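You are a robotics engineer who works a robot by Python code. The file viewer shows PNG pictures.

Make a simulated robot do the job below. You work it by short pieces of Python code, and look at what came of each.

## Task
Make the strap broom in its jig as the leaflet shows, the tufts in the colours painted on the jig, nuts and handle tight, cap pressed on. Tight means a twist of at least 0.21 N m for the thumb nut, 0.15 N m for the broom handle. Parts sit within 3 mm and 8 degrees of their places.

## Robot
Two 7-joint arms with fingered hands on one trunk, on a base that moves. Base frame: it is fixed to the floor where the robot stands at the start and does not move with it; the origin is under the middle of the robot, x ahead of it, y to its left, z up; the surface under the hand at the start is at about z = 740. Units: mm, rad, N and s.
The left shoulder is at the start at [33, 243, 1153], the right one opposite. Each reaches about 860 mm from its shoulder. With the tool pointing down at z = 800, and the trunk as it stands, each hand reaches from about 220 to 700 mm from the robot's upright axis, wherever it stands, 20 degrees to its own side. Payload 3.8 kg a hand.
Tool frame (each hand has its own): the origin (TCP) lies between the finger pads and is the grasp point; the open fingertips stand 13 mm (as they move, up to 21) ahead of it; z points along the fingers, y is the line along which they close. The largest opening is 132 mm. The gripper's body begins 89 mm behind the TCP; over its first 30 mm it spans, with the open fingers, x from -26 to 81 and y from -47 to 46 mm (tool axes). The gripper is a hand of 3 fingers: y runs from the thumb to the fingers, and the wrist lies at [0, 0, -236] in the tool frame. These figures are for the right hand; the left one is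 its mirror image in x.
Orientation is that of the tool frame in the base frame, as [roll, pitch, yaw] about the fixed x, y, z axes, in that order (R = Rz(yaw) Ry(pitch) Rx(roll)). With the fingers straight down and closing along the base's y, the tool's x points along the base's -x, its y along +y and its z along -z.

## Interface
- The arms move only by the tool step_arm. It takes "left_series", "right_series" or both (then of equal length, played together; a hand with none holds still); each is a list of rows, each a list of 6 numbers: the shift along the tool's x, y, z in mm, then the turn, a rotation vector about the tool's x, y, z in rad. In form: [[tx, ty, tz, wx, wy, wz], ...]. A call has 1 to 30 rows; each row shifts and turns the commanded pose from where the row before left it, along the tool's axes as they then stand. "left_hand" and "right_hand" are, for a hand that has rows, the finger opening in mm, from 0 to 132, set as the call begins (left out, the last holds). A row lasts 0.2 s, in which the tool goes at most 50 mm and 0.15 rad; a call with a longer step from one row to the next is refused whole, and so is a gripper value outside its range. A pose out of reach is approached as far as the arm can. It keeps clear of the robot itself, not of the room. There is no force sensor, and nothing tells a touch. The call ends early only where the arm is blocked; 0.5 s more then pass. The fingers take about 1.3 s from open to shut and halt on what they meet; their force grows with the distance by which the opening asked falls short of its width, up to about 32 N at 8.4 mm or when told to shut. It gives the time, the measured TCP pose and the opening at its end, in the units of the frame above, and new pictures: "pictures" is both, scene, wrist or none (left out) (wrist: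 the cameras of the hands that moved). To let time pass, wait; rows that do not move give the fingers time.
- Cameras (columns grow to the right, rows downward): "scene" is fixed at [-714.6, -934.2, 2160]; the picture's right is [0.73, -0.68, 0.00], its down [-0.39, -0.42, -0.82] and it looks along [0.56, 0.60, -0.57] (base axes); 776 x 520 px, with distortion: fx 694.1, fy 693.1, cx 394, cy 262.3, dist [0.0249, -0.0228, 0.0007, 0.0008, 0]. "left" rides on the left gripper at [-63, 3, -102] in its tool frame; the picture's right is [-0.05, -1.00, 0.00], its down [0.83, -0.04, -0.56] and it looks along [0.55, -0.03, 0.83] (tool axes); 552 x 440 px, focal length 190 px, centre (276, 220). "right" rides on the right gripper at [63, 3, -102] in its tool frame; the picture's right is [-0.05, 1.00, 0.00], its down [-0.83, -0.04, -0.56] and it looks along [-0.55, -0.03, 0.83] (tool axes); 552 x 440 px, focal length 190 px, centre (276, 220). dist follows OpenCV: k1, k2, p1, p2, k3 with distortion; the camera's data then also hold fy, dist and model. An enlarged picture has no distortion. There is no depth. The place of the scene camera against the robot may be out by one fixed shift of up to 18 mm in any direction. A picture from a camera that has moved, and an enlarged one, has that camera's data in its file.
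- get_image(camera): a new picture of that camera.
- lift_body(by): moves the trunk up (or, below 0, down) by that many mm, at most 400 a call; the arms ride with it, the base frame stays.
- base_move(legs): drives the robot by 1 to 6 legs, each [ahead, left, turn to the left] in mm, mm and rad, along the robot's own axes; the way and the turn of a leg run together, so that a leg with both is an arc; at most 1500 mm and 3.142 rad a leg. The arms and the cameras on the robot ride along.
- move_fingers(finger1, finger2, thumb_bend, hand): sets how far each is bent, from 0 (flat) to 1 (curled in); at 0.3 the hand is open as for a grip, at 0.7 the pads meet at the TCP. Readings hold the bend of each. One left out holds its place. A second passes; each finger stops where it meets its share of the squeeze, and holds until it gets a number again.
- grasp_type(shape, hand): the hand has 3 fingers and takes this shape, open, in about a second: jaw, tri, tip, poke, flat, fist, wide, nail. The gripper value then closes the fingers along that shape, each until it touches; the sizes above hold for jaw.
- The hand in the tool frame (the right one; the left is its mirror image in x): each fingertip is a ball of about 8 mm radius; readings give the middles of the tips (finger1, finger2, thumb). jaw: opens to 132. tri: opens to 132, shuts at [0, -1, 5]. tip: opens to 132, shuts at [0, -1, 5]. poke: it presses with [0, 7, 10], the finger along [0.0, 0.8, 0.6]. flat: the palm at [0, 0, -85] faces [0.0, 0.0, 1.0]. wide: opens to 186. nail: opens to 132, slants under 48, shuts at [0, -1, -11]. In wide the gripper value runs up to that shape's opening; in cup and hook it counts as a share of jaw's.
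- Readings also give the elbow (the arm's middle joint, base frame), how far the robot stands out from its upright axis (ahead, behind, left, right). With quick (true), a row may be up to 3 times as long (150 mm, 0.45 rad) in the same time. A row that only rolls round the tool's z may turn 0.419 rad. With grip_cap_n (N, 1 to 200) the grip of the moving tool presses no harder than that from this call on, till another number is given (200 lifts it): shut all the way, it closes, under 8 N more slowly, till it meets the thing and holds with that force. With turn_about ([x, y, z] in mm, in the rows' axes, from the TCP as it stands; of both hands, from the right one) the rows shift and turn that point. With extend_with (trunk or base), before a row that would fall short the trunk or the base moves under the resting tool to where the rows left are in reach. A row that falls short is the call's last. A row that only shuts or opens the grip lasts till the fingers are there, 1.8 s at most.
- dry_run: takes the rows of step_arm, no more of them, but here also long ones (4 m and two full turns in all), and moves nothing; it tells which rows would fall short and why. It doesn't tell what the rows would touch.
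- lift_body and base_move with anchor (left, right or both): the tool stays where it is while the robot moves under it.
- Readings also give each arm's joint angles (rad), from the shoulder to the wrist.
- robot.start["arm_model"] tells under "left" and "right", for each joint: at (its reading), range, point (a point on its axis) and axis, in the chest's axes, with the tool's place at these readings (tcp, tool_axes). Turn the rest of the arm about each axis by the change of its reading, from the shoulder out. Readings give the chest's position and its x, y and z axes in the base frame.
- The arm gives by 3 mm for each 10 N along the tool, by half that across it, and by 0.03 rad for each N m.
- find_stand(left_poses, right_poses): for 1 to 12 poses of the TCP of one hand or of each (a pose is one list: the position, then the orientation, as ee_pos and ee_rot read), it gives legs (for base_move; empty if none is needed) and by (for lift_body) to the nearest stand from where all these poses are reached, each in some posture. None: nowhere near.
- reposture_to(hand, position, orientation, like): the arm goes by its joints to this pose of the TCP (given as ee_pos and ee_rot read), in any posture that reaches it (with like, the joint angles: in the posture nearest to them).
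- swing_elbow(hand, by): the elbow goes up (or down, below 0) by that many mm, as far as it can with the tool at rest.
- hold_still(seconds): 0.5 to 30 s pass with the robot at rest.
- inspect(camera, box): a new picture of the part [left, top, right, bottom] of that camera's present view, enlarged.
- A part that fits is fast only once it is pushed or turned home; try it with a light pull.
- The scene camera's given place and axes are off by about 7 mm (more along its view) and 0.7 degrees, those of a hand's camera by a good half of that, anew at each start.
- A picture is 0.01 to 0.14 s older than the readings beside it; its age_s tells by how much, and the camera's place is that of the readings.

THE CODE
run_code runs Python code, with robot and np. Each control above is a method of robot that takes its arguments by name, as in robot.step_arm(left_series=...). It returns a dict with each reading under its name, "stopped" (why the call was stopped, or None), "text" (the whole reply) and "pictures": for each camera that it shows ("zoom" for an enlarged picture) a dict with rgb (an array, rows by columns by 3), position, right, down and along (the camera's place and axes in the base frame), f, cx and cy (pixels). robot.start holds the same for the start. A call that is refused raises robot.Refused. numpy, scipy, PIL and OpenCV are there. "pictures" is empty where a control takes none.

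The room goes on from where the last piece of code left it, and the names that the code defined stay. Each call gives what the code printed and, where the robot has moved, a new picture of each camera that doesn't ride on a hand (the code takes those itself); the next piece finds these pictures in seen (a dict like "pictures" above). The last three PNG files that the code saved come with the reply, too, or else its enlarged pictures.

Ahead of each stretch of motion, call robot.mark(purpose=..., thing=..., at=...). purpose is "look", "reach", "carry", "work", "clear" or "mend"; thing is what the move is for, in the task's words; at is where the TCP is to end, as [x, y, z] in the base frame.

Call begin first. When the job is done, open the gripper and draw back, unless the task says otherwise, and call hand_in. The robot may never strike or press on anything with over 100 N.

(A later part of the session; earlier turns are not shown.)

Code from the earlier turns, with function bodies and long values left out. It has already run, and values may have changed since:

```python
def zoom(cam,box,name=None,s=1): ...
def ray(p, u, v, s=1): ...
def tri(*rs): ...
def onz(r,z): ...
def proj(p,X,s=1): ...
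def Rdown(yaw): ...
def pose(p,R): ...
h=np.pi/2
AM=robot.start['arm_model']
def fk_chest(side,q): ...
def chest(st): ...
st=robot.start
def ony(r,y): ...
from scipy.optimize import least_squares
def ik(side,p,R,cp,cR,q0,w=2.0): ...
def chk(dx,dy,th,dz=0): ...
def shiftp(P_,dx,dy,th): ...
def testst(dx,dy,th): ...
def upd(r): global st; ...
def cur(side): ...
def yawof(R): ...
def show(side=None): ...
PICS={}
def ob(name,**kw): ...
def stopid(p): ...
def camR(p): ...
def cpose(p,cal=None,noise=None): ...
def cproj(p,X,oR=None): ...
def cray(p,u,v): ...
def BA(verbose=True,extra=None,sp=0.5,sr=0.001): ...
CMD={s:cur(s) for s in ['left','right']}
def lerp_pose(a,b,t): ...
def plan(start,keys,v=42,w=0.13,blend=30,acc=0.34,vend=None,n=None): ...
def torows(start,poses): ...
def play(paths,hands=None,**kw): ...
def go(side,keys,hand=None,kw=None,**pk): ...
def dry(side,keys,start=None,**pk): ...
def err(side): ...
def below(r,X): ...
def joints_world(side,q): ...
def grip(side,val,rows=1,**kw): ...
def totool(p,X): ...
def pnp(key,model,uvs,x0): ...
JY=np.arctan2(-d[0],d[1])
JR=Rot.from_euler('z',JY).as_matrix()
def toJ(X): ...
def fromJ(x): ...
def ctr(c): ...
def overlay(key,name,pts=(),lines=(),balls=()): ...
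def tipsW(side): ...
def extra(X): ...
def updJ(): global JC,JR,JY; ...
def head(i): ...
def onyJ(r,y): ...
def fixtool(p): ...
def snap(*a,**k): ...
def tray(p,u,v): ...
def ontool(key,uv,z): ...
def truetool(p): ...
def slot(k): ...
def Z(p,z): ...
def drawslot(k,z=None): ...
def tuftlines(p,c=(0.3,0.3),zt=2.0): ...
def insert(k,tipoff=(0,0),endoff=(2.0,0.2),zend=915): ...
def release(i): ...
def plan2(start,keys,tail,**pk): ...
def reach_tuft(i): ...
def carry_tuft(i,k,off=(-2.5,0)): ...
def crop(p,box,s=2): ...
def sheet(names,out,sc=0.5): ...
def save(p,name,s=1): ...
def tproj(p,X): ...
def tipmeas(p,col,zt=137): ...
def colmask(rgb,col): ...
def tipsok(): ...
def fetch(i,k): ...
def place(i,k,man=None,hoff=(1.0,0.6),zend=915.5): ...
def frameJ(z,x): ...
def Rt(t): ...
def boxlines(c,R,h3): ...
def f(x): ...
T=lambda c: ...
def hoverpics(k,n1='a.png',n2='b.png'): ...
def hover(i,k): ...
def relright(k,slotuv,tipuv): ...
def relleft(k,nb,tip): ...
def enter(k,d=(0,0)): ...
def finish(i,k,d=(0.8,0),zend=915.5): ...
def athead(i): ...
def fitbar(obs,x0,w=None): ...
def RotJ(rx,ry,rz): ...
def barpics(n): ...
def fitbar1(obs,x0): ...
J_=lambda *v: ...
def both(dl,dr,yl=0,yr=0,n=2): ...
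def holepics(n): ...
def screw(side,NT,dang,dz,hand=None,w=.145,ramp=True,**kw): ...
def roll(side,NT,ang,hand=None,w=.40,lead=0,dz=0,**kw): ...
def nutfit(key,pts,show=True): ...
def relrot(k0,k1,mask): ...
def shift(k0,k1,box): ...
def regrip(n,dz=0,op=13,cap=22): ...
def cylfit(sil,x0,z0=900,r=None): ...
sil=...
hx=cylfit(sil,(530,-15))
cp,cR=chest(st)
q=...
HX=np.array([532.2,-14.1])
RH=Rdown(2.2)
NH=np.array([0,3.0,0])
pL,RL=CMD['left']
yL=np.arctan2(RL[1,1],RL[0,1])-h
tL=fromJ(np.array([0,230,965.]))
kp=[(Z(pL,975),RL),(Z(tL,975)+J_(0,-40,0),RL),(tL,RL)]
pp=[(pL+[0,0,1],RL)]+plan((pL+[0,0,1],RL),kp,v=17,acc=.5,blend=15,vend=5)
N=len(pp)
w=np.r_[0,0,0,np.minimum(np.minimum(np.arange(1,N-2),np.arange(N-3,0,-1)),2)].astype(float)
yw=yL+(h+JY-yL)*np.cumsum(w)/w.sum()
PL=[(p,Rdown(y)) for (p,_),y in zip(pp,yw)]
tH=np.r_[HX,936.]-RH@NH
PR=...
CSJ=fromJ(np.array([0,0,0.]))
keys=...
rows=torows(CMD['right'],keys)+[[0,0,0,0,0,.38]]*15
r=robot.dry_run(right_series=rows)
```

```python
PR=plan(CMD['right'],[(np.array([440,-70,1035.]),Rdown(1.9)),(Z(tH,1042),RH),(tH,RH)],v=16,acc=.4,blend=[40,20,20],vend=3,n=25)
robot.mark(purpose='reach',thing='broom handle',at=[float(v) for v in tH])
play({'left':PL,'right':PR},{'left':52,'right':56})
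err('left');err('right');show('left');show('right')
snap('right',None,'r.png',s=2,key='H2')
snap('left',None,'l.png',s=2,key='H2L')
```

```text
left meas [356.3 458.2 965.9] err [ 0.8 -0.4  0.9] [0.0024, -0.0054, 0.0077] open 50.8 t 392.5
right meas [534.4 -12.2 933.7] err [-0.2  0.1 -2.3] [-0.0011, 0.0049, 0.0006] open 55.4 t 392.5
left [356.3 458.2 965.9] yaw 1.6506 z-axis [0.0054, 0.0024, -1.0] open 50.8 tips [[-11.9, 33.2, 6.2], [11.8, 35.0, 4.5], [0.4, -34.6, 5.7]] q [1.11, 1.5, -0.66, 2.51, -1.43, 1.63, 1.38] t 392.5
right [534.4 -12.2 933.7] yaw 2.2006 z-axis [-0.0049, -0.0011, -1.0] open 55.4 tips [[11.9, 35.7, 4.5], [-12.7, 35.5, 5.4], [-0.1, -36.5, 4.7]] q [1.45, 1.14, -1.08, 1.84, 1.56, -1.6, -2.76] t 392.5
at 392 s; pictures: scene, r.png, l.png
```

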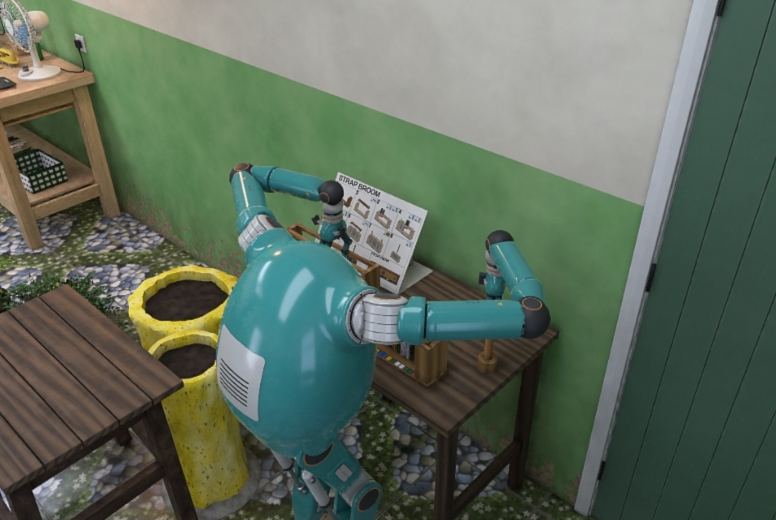

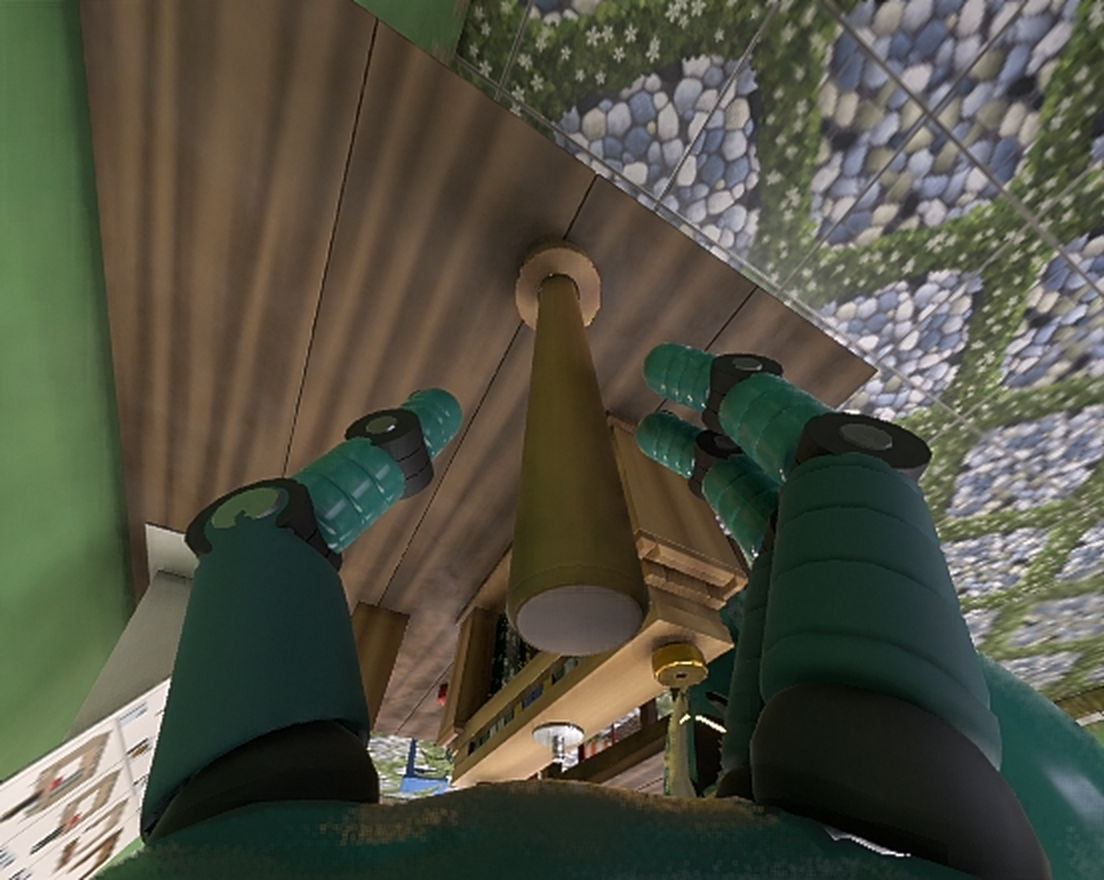

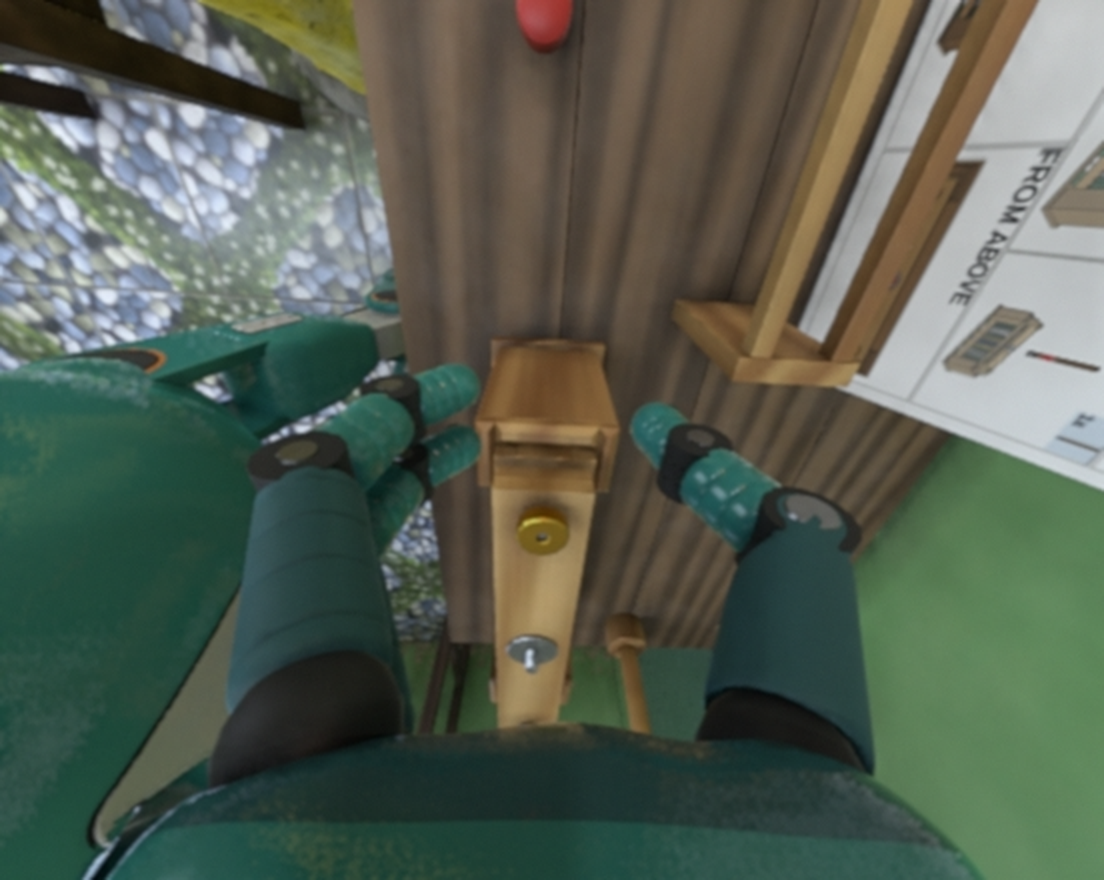

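```python
snap('right',[170,115,400,335],'r.png',s=2,key='H2z')
snap('left',[232,300,302,360],'l.png',s=2,key='CS2')
snap('right',[250,350,310,395],'r2.png',s=2,key='CS3')
```

```text
at 392 s; pictures: r.png, l.png, r2.png
```

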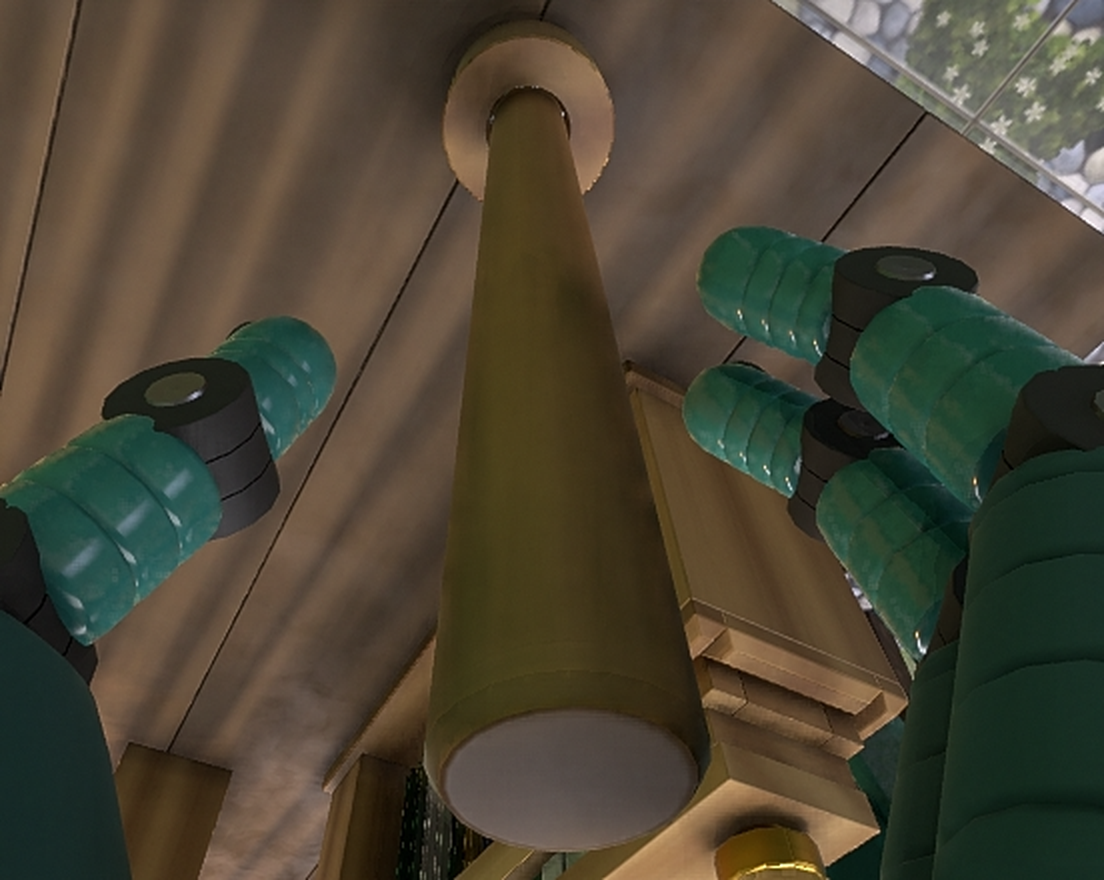

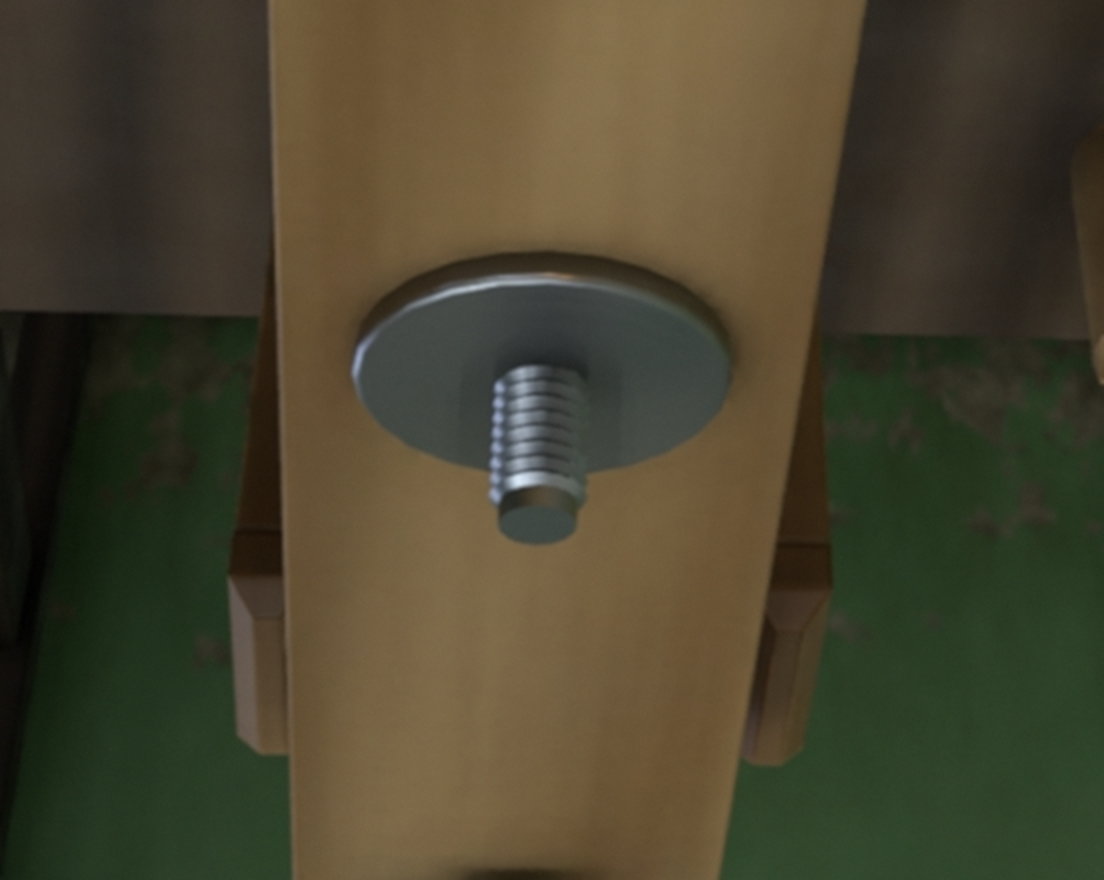

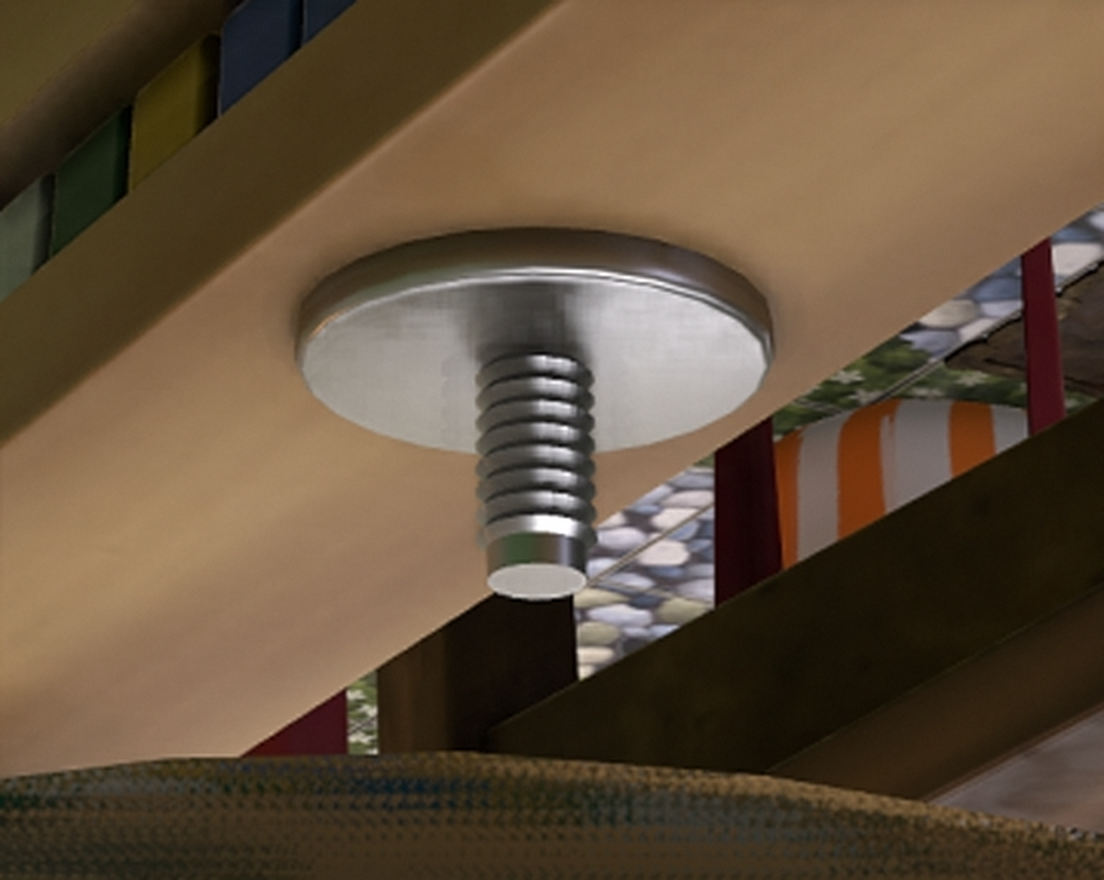

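```python
CS,res=tri(cray('CS1',525,614),cray('CS2',537,524),cray('CS3',537,581));print('stud top',CS,toJ(CS),res)
CW,res=tri(cray('CS1',517,425),cray('CS2',541,384),cray('CS3',535,368));print('washer',CW,toJ(CW),res)
def toolcyl(key,sil,r=12.05):
    rays=[tray(key,*uv) for uv in sil]
    def f(x):
        c=np.array([x[0],x[1],0]);a=np.array([x[2],x[3],1]);out=[]
        for o,d in rays:
            n=np.cross(d,a);n/=np.linalg.norm(n);out.append(abs((o-c)@n)-r)
        return np.array(out)
    s=least_squares(f,[0,3,0,0]);print(key,'axis at TCP',np.round(s.x[:2],1),'lean',np.round(s.x[2:4],4).tolist(),'res',np.round(s.fun,2));return s.x
ax=toolcyl('H2z',[(484,199),(425,745),(582,196),(708,735)])
P=PICS['H2z'];print(P['tp']);c=P['tR'].T@(np.r_[hx[:2]+hx[2:4]*30,930]-P['tp']);print('by earlier fit',c)
# top face centre
o,d=tray('H2z',570,781);t=(ax[0]-o[0])/d[0];print('top',o+d*t)
```

```text
stud top [371.  229.1 933.8] [ -1.1  -0.  933.8] [1.6 0.6 1.3]
washer [371.  228.9 919.8] [ -1.1  -0.2 919.8] [1.5 0.6 1.2]
H2z axis at TCP [-1.4  5.3] lean [0.0025, -0.0011] res [ 0.  0.  0. -0.]
[533.9 -12.7 934.4]
by earlier fit [0.1 2.1 4.4]
top [ -1.4   5.5 -63.5]
at 392 s; pictures: none, as the robot has not moved
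```

```python
p,R=CMD['right'];t=p+R@np.array([-1.0,2.0,0])
play({'right':[(p+(t-p)*.6,R),(t,R)]},{'right':32})
grip('right',14,grip_cap_n=18)
err('right');show('right')
snap('right',[170,115,400,335],'r0.png',s=2,key='H3z')
robot.mark(purpose='carry',thing='broom handle',at=[371,229,1112])
p,R=CMD['right']
go('right',[(p+[0,0,68],R)],v=16,acc=.35,vend=8)
err('right');show('right')
snap('right',[170,115,400,335],'r.png',s=2,key='H4z')
snap('scene',[420,230,560,400],'s.png',s=1,key='H4s')
```

```text
right meas [533.5 -13.5 934.5] err [ 1.1 -0.8 -1.5] [-0.0007, 0.0027, -0.0014] open 17.7 t 394.7
right [533.5 -13.5 934.5] yaw 2.1986 z-axis [-0.0027, -0.0007, -1.0] open 17.7 tips [[11.8, 14.5, 5.0], [-11.7, 15.7, 4.4], [-0.2, -14.7, 2.2]] q [1.45, 1.14, -1.08, 1.84, 1.56, -1.6, -2.75] t 394.7
right meas [ 533.5  -13.7 1002.8] err [ 1.1 -1.  -1.2] [0.0005, 0.0011, -0.0014] open 16.7 t 396.4
right [ 533.5  -13.7 1002.8] yaw 2.1986 z-axis [-0.0011, 0.0005, -1.0] open 16.7 tips [[11.8, 14.5, 5.0], [-12.3, 16.0, 5.2], [0.2, -15.7, 4.6]] q [1.56, 1.16, -1.01, 1.82, 1.67, -1.73, -2.75] t 396.4
at 396 s; pictures: scene, r0.png, r.png, s.png
```

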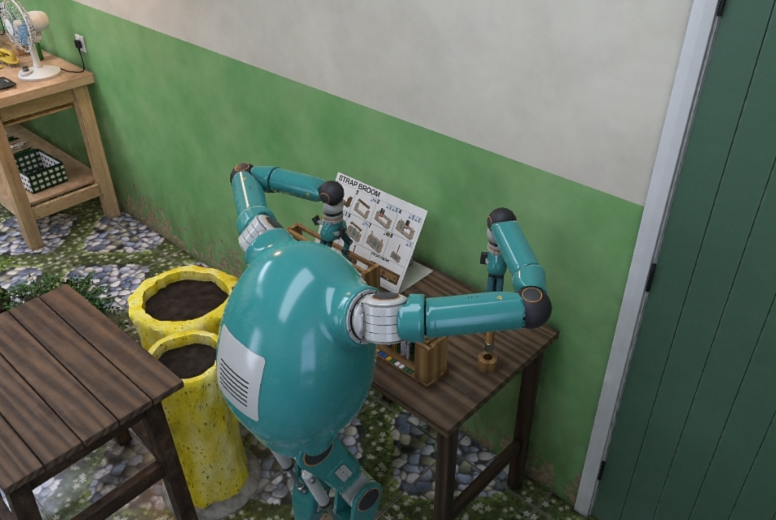

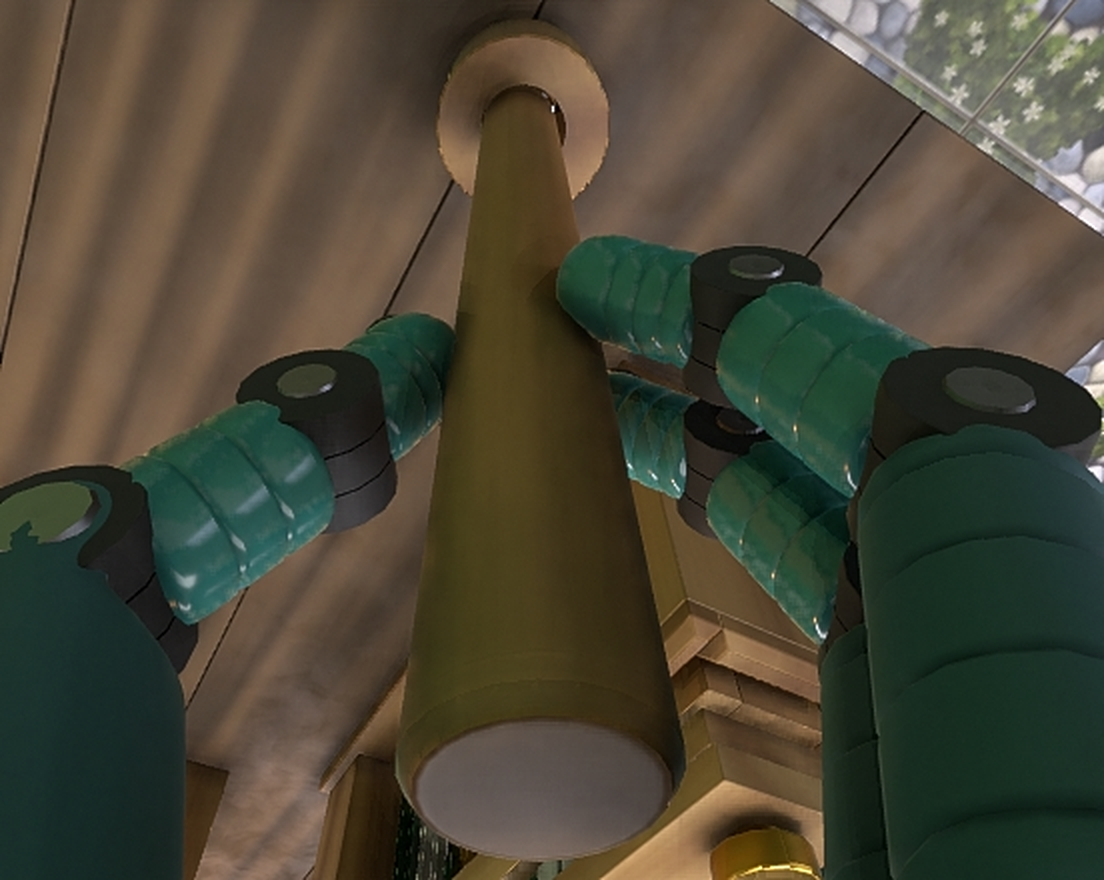

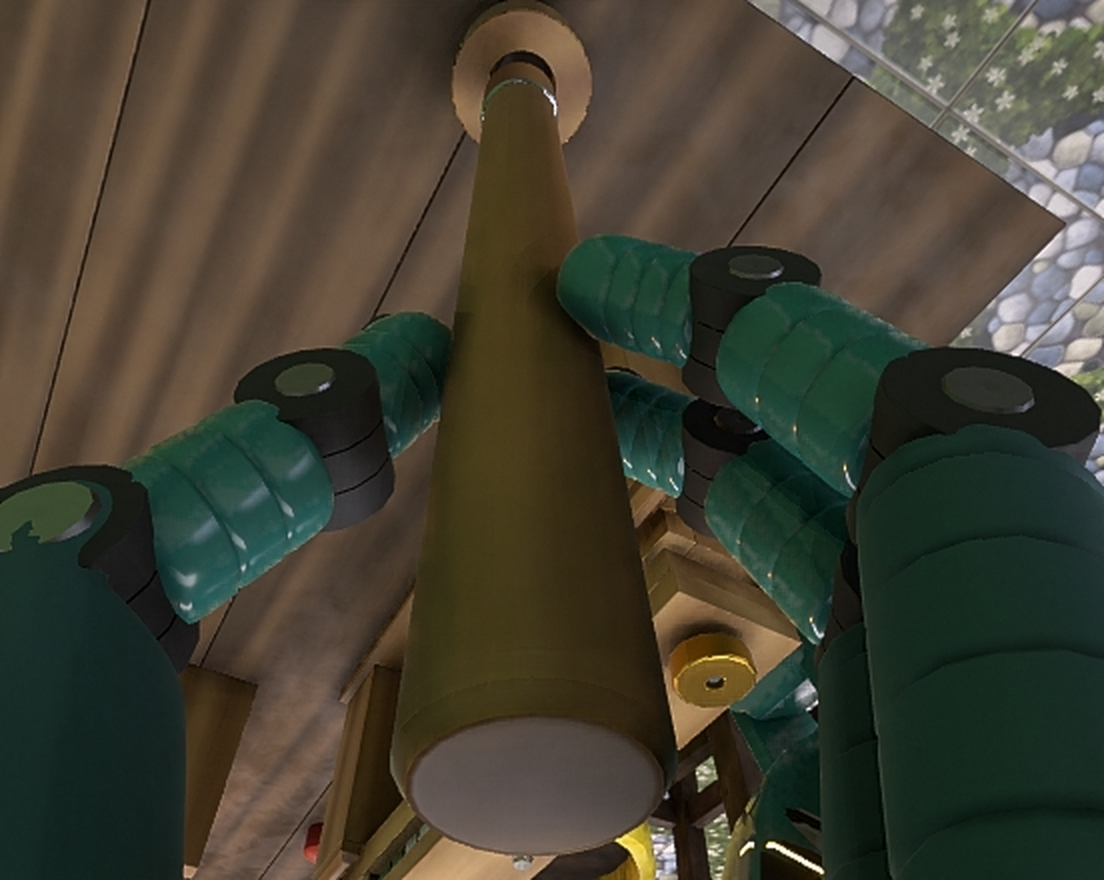

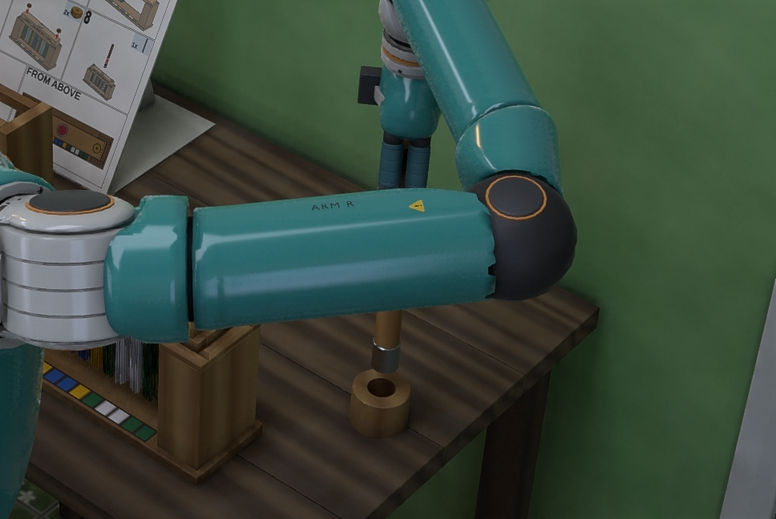

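```python
ax=toolcyl('H4z',[(479,146),(392,755),(562,146),(675,740)])
snap('right',[255,120,305,160],'r.png',s=2,key='H4b')
snap('scene',[470,325,505,375],'s.png',s=1,key='H4s2')
RT=Rdown(3.1)
tS=np.r_[CS[:2],1145.]-RT@np.r_[ax[:2]+ax[2:4]*190,0]
keys=[(np.array([495,45,1140.]),Rdown(2.45)),(np.array([420,160,1152.]),Rdown(2.85)),(tS,RT)]
dry('right',keys,v=26)
rows=torows(CMD['right'],keys+[(Z(tS,1110),RT)])+[[0,0,0,0,0,.385]]*15
r=robot.dry_run(right_series=rows);print(r['text'])
```

```text
H4z axis at TCP [-1.   2.5] lean [0.0147, -0.0011] res [ 0. -0.  0.  0.]
17 rows: every row is in reach
right fingertips at the last pose, as now bent (base frame): [[382.0, 215.0, 1139.0], [358.0, 215.0, 1139.0], [371.0, 246.0, 1140.0]]
every row is in reach
right fingertips at the last pose, as now bent (base frame): [[387.0, 222.0, 1104.0], [366.0, 211.0, 1104.0], [363.0, 245.0, 1105.0]]
at 396 s; pictures: scene, r.png, s.png
```

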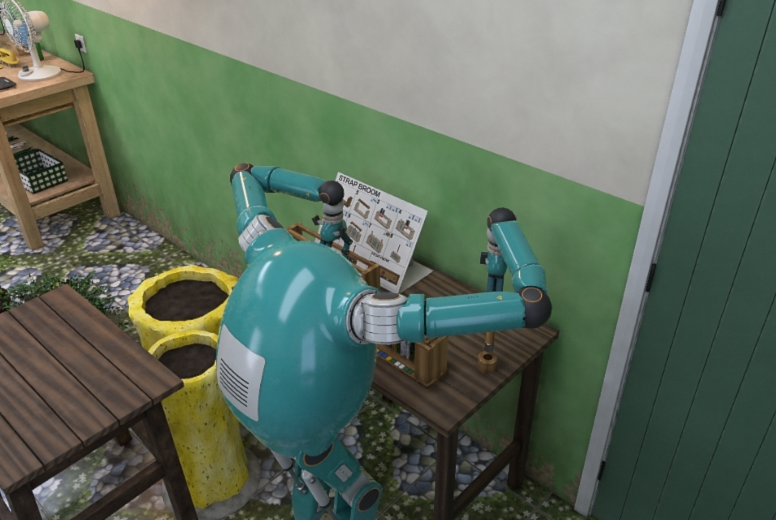

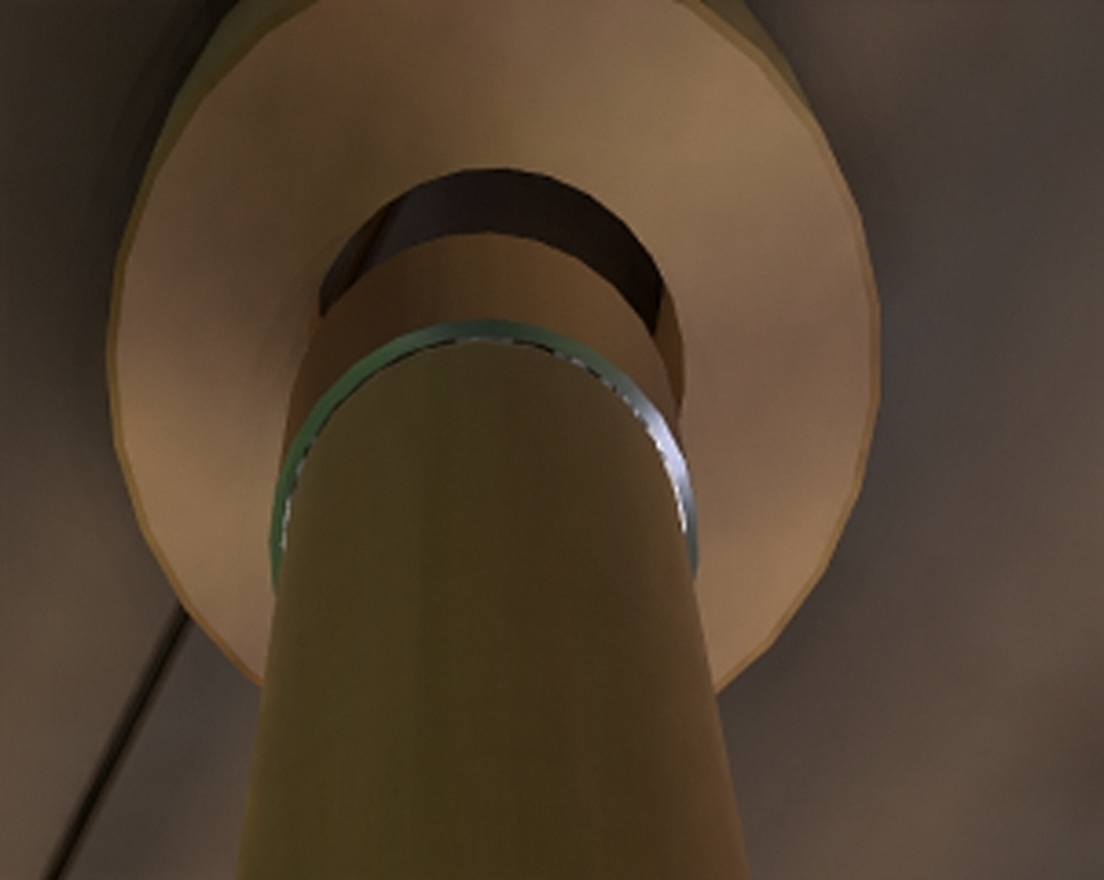

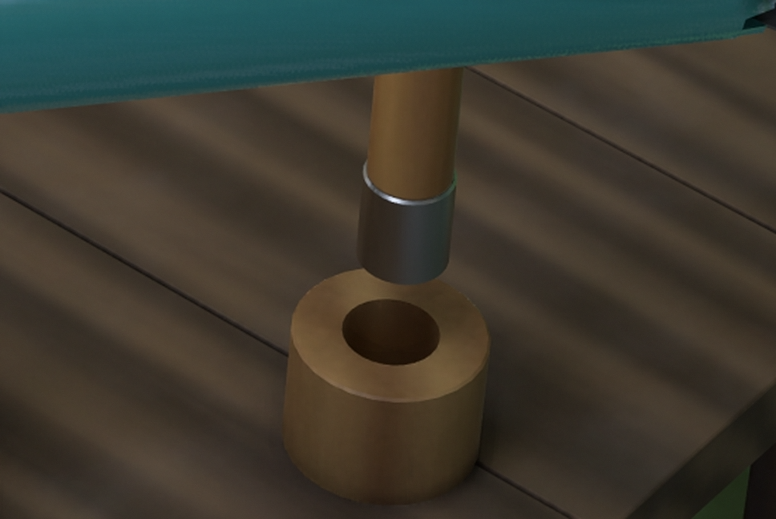

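```python
LH=193.5
b=ontool('H4b',(487,232),LH);print('bottom apex',b,'-> centre',b-[13,0,0])
l_=ontool('H4b',(271,545),LH-30);r_=ontool('H4b',(698,552),LH-30);print(l_,r_,ontool('H4b',(487,319),LH-30))
HB=np.array([b[0]-13,(l_[1]+r_[1])/2,LH])
tS=np.r_[CS[:2],1143.]-RT@np.r_[HB[:2],0]
keys=[(np.array([497,42,1140.]),Rdown(2.45)),(np.array([420,160,1154.]),Rdown(2.85)),(tS,RT)]
robot.mark(purpose='carry',thing='broom handle',at=[float(v) for v in Z(tS,1118)])
go('right',keys,v=26,acc=.25,blend=50,vend=3)
err('right');show('right');err('left')
snap('right',[170,115,400,335],'r0.png',s=2,key='H5z')
snap('right',[255,115,305,160],'r.png',s=2,key='H5b')
snap('left',[227,305,307,375],'l.png',s=2,key='H5L')
```

```text
bottom apex [ 14.5   3.5 193.5] -> centre [  1.5   3.5 193.5]
[  2.6 -10.2 163.5] [  0.8  15.3 163.5] [ 14.4   3.3 163.5]
right meas [ 371.1  229.6 1143.1] err [ 1.5 -2.1  0.1] [0.0046, 0.0008, 0.0016] open 16.9 t 400.5
right [ 371.1  229.6 1143.1] yaw 3.1016 z-axis [-0.0008, 0.0046, -1.0] open 16.9 tips [[11.8, 14.5, 5.0], [-12.3, 16.0, 5.2], [0.2, -15.7, 4.6]] q [2.1, 0.63, -1.0, 1.87, 2.02, -1.8, -2.86] t 400.5
left meas [356.6 457.7 966.1] err [ 1.1 -0.9  1.1] [0.0031, -0.0014, 0.0057] open 50.8 t 400.5
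at 400 s; pictures: scene, r0.png, r.png, l.png
```

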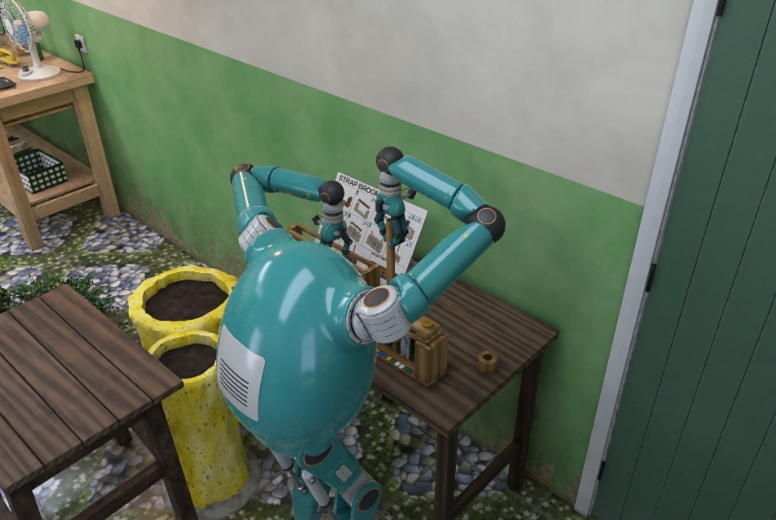

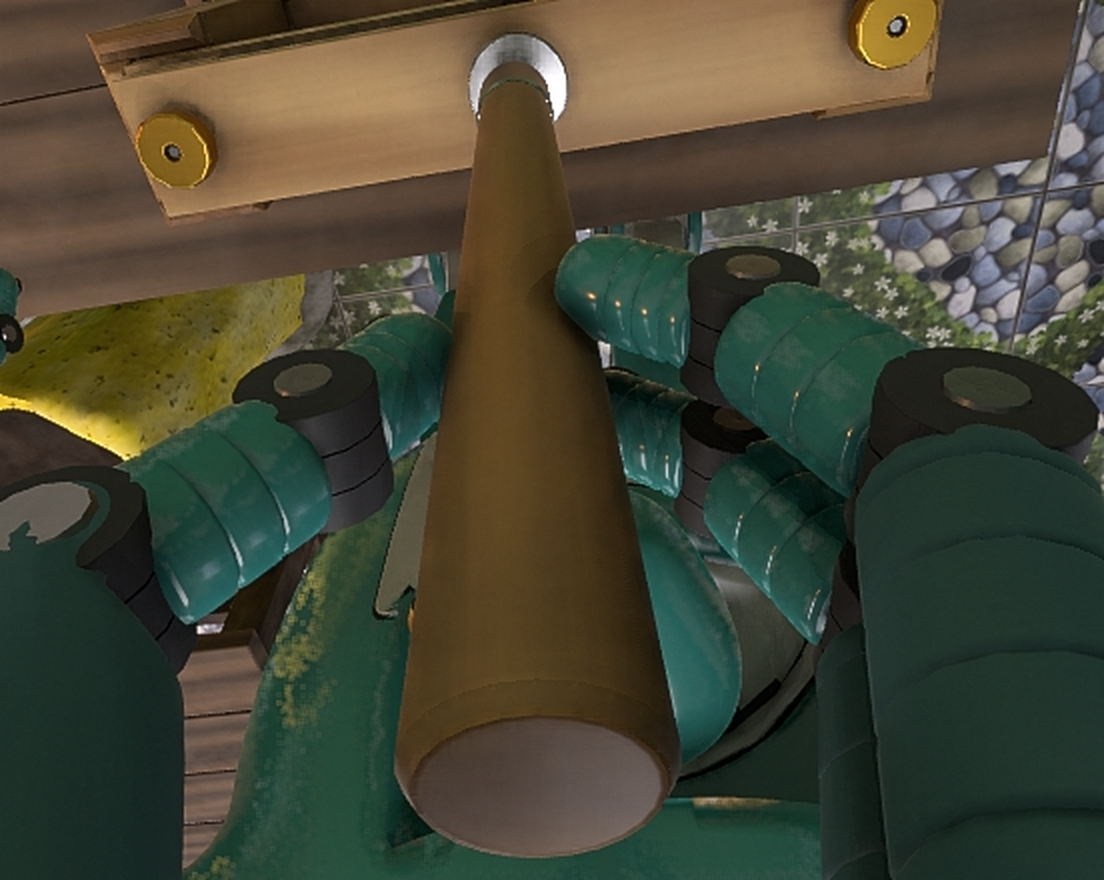

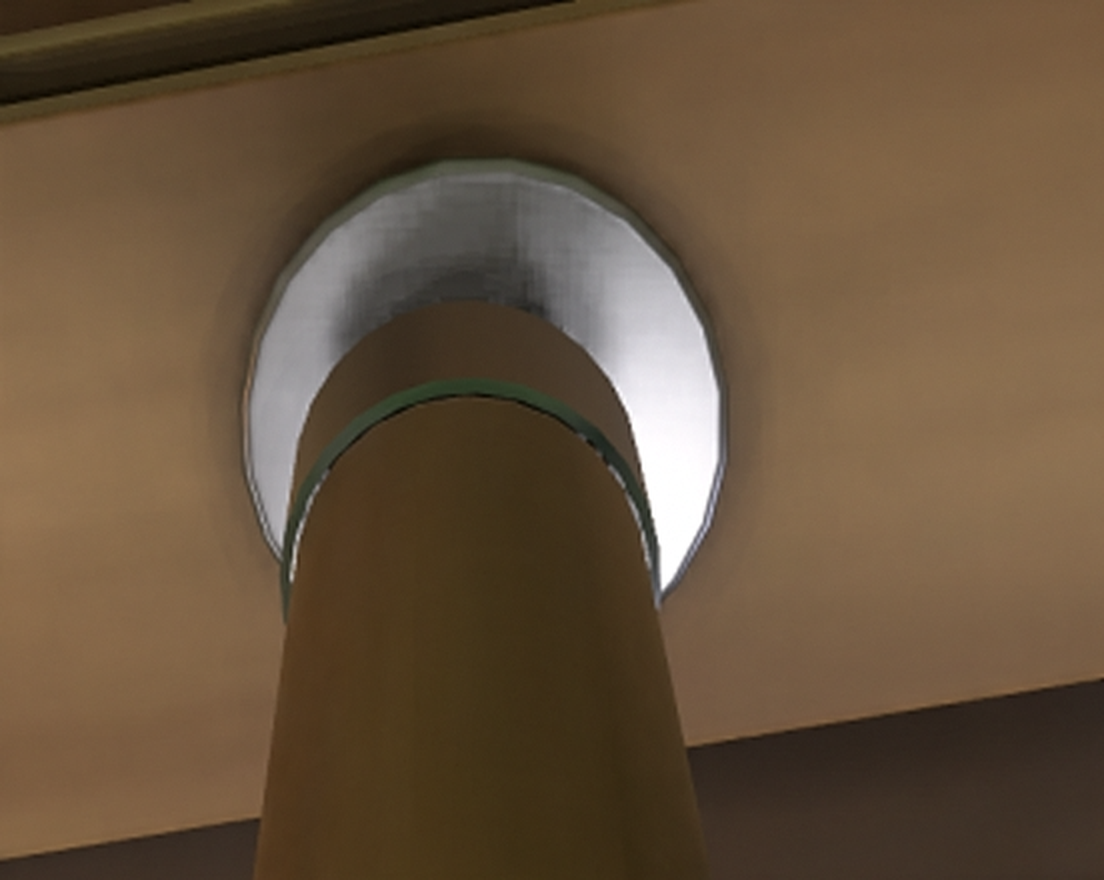

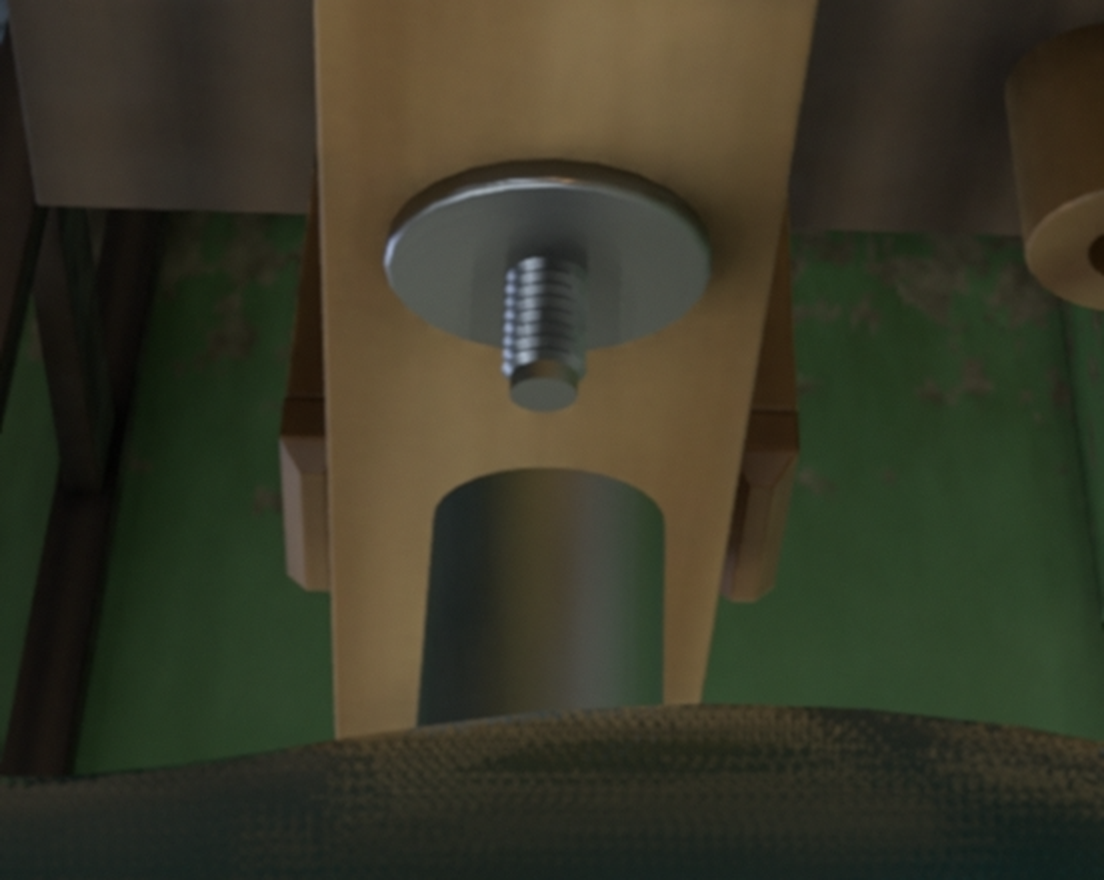

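```python
def circ(key,uvs,z,r=None):
    X=np.array([onz(cray(key,*uv),z) for uv in uvs])
    s=least_squares(lambda c:np.r_[np.hypot(X[:,0]-c[0],X[:,1]-c[1])-(c[2] if r is None else r),1e-4*c[2]],[X[:,0].mean()-10,X[:,1].mean(),15])
    return np.r_[s.x[:2],z],s.x[2],np.round(s.fun[:-1],1)
P=PICS['H5b'];zb=P['tp'][2]-LH
w=circ('H5b',[(283,560),(245,480),(243,390),(275,280),(350,195),(440,160),(520,160),(620,205),(700,300),(728,400),(722,500),(665,600)],918.0);print('washer',w)
f=circ('H5b',[(293,470),(310,405),(360,340),(420,305),(475,298),(540,315),(600,370),(632,430)],zb);print('ferrule',f)
f2=circ('H5b',[(293,470),(310,405),(360,340),(420,305),(475,298),(540,315),(600,370),(632,430)],zb,12.9);print('ferrule',f2)
print('diff J',(w[0]-f2[0])@JR)
a=onyJ(cray('H5L',433,520),0);b=onyJ(cray('H5L',665,520),0);s=onyJ(cray('H5L',544,393),0);print(a,b,(a+b)/2,s,'apex',onyJ(cray('H5L',548,467),13))
ax=toolcyl('H5z',[(476,140),(395,755),(557,140),(679,740)])
g=P['tp']+P['tR']@np.r_[ax[:2],0];print('grip centre',g,'J vs washer',(g-w[0])@JR)
```

```text
washer (array([371.7, 227. , 918. ]), np.float64(19.93343826370677), array([-0.4,  0.1, -0.1,  0.2,  0.3,  0.1, -0.1, -0.3, -0.2, -0.1,  0.3,  0.1]))
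ferrule (array([373.6, 228.1, 950.4]), np.float64(12.771872073034647), array([ 0.1, -0. , -0.1,  0. ,  0.1,  0.1, -0.1,  0. ]))
ferrule (array([373.4, 228.1, 950.4]), np.float64(0.0), array([-0. , -0.1, -0.1,  0.1,  0.1,  0.1, -0.2, -0.1]))
diff J [ -1.8  -1.  -32.4]
[-13.3   0.  948.9] [ 12.7   0.  948.3] [ -0.3   0.  948.6] [ -1.4   0.  935.2] apex [ -0.9  13.  948.9]
H5z axis at TCP [-0.8  2.4] lean [0.0138, -0.0085] res [-0.  0.  0. -0.]
grip centre [ 370.7  225.9 1143.9] J vs washer [ -1.1  -1.  225.9]
at 400 s; pictures: none, as the robot has not moved
```

```python
p,R=CMD['right'];t=p+J_(-1.3,-1.0,0)
play({'right':[(t+[0,0,-2],R),(t+[0,0,-6],R),(t+[0,0,-10],R),(t+[0,0,-13],R),(t+[0,0,-15.5],R),(t+[0,0,-17.5],R)]})
err('right');show('right')
snap('right',[170,115,400,335],'r0.png',s=2,key='H6z')
snap('right',[255,115,305,160],'r.png',s=2,key='H6b')
snap('left',[227,305,307,375],'l.png',s=2,key='H6L')
```

```text
right meas [ 368.3  229.4 1126.4] err [-0.1 -1.2  0.9] [0.0027, 0.0019, -0.0004] open 16.9 t 402.1
right [ 368.3  229.4 1126.4] yaw 3.0996 z-axis [-0.0019, 0.0027, -1.0] open 16.9 tips [[11.8, 14.5, 5.0], [-12.3, 16.0, 5.2], [0.2, -15.7, 4.6]] q [2.07, 0.62, -1.01, 1.91, 2.0, -1.78, -2.84] t 402.1
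at 402 s; pictures: scene, r0.png, r.png, l.png
```

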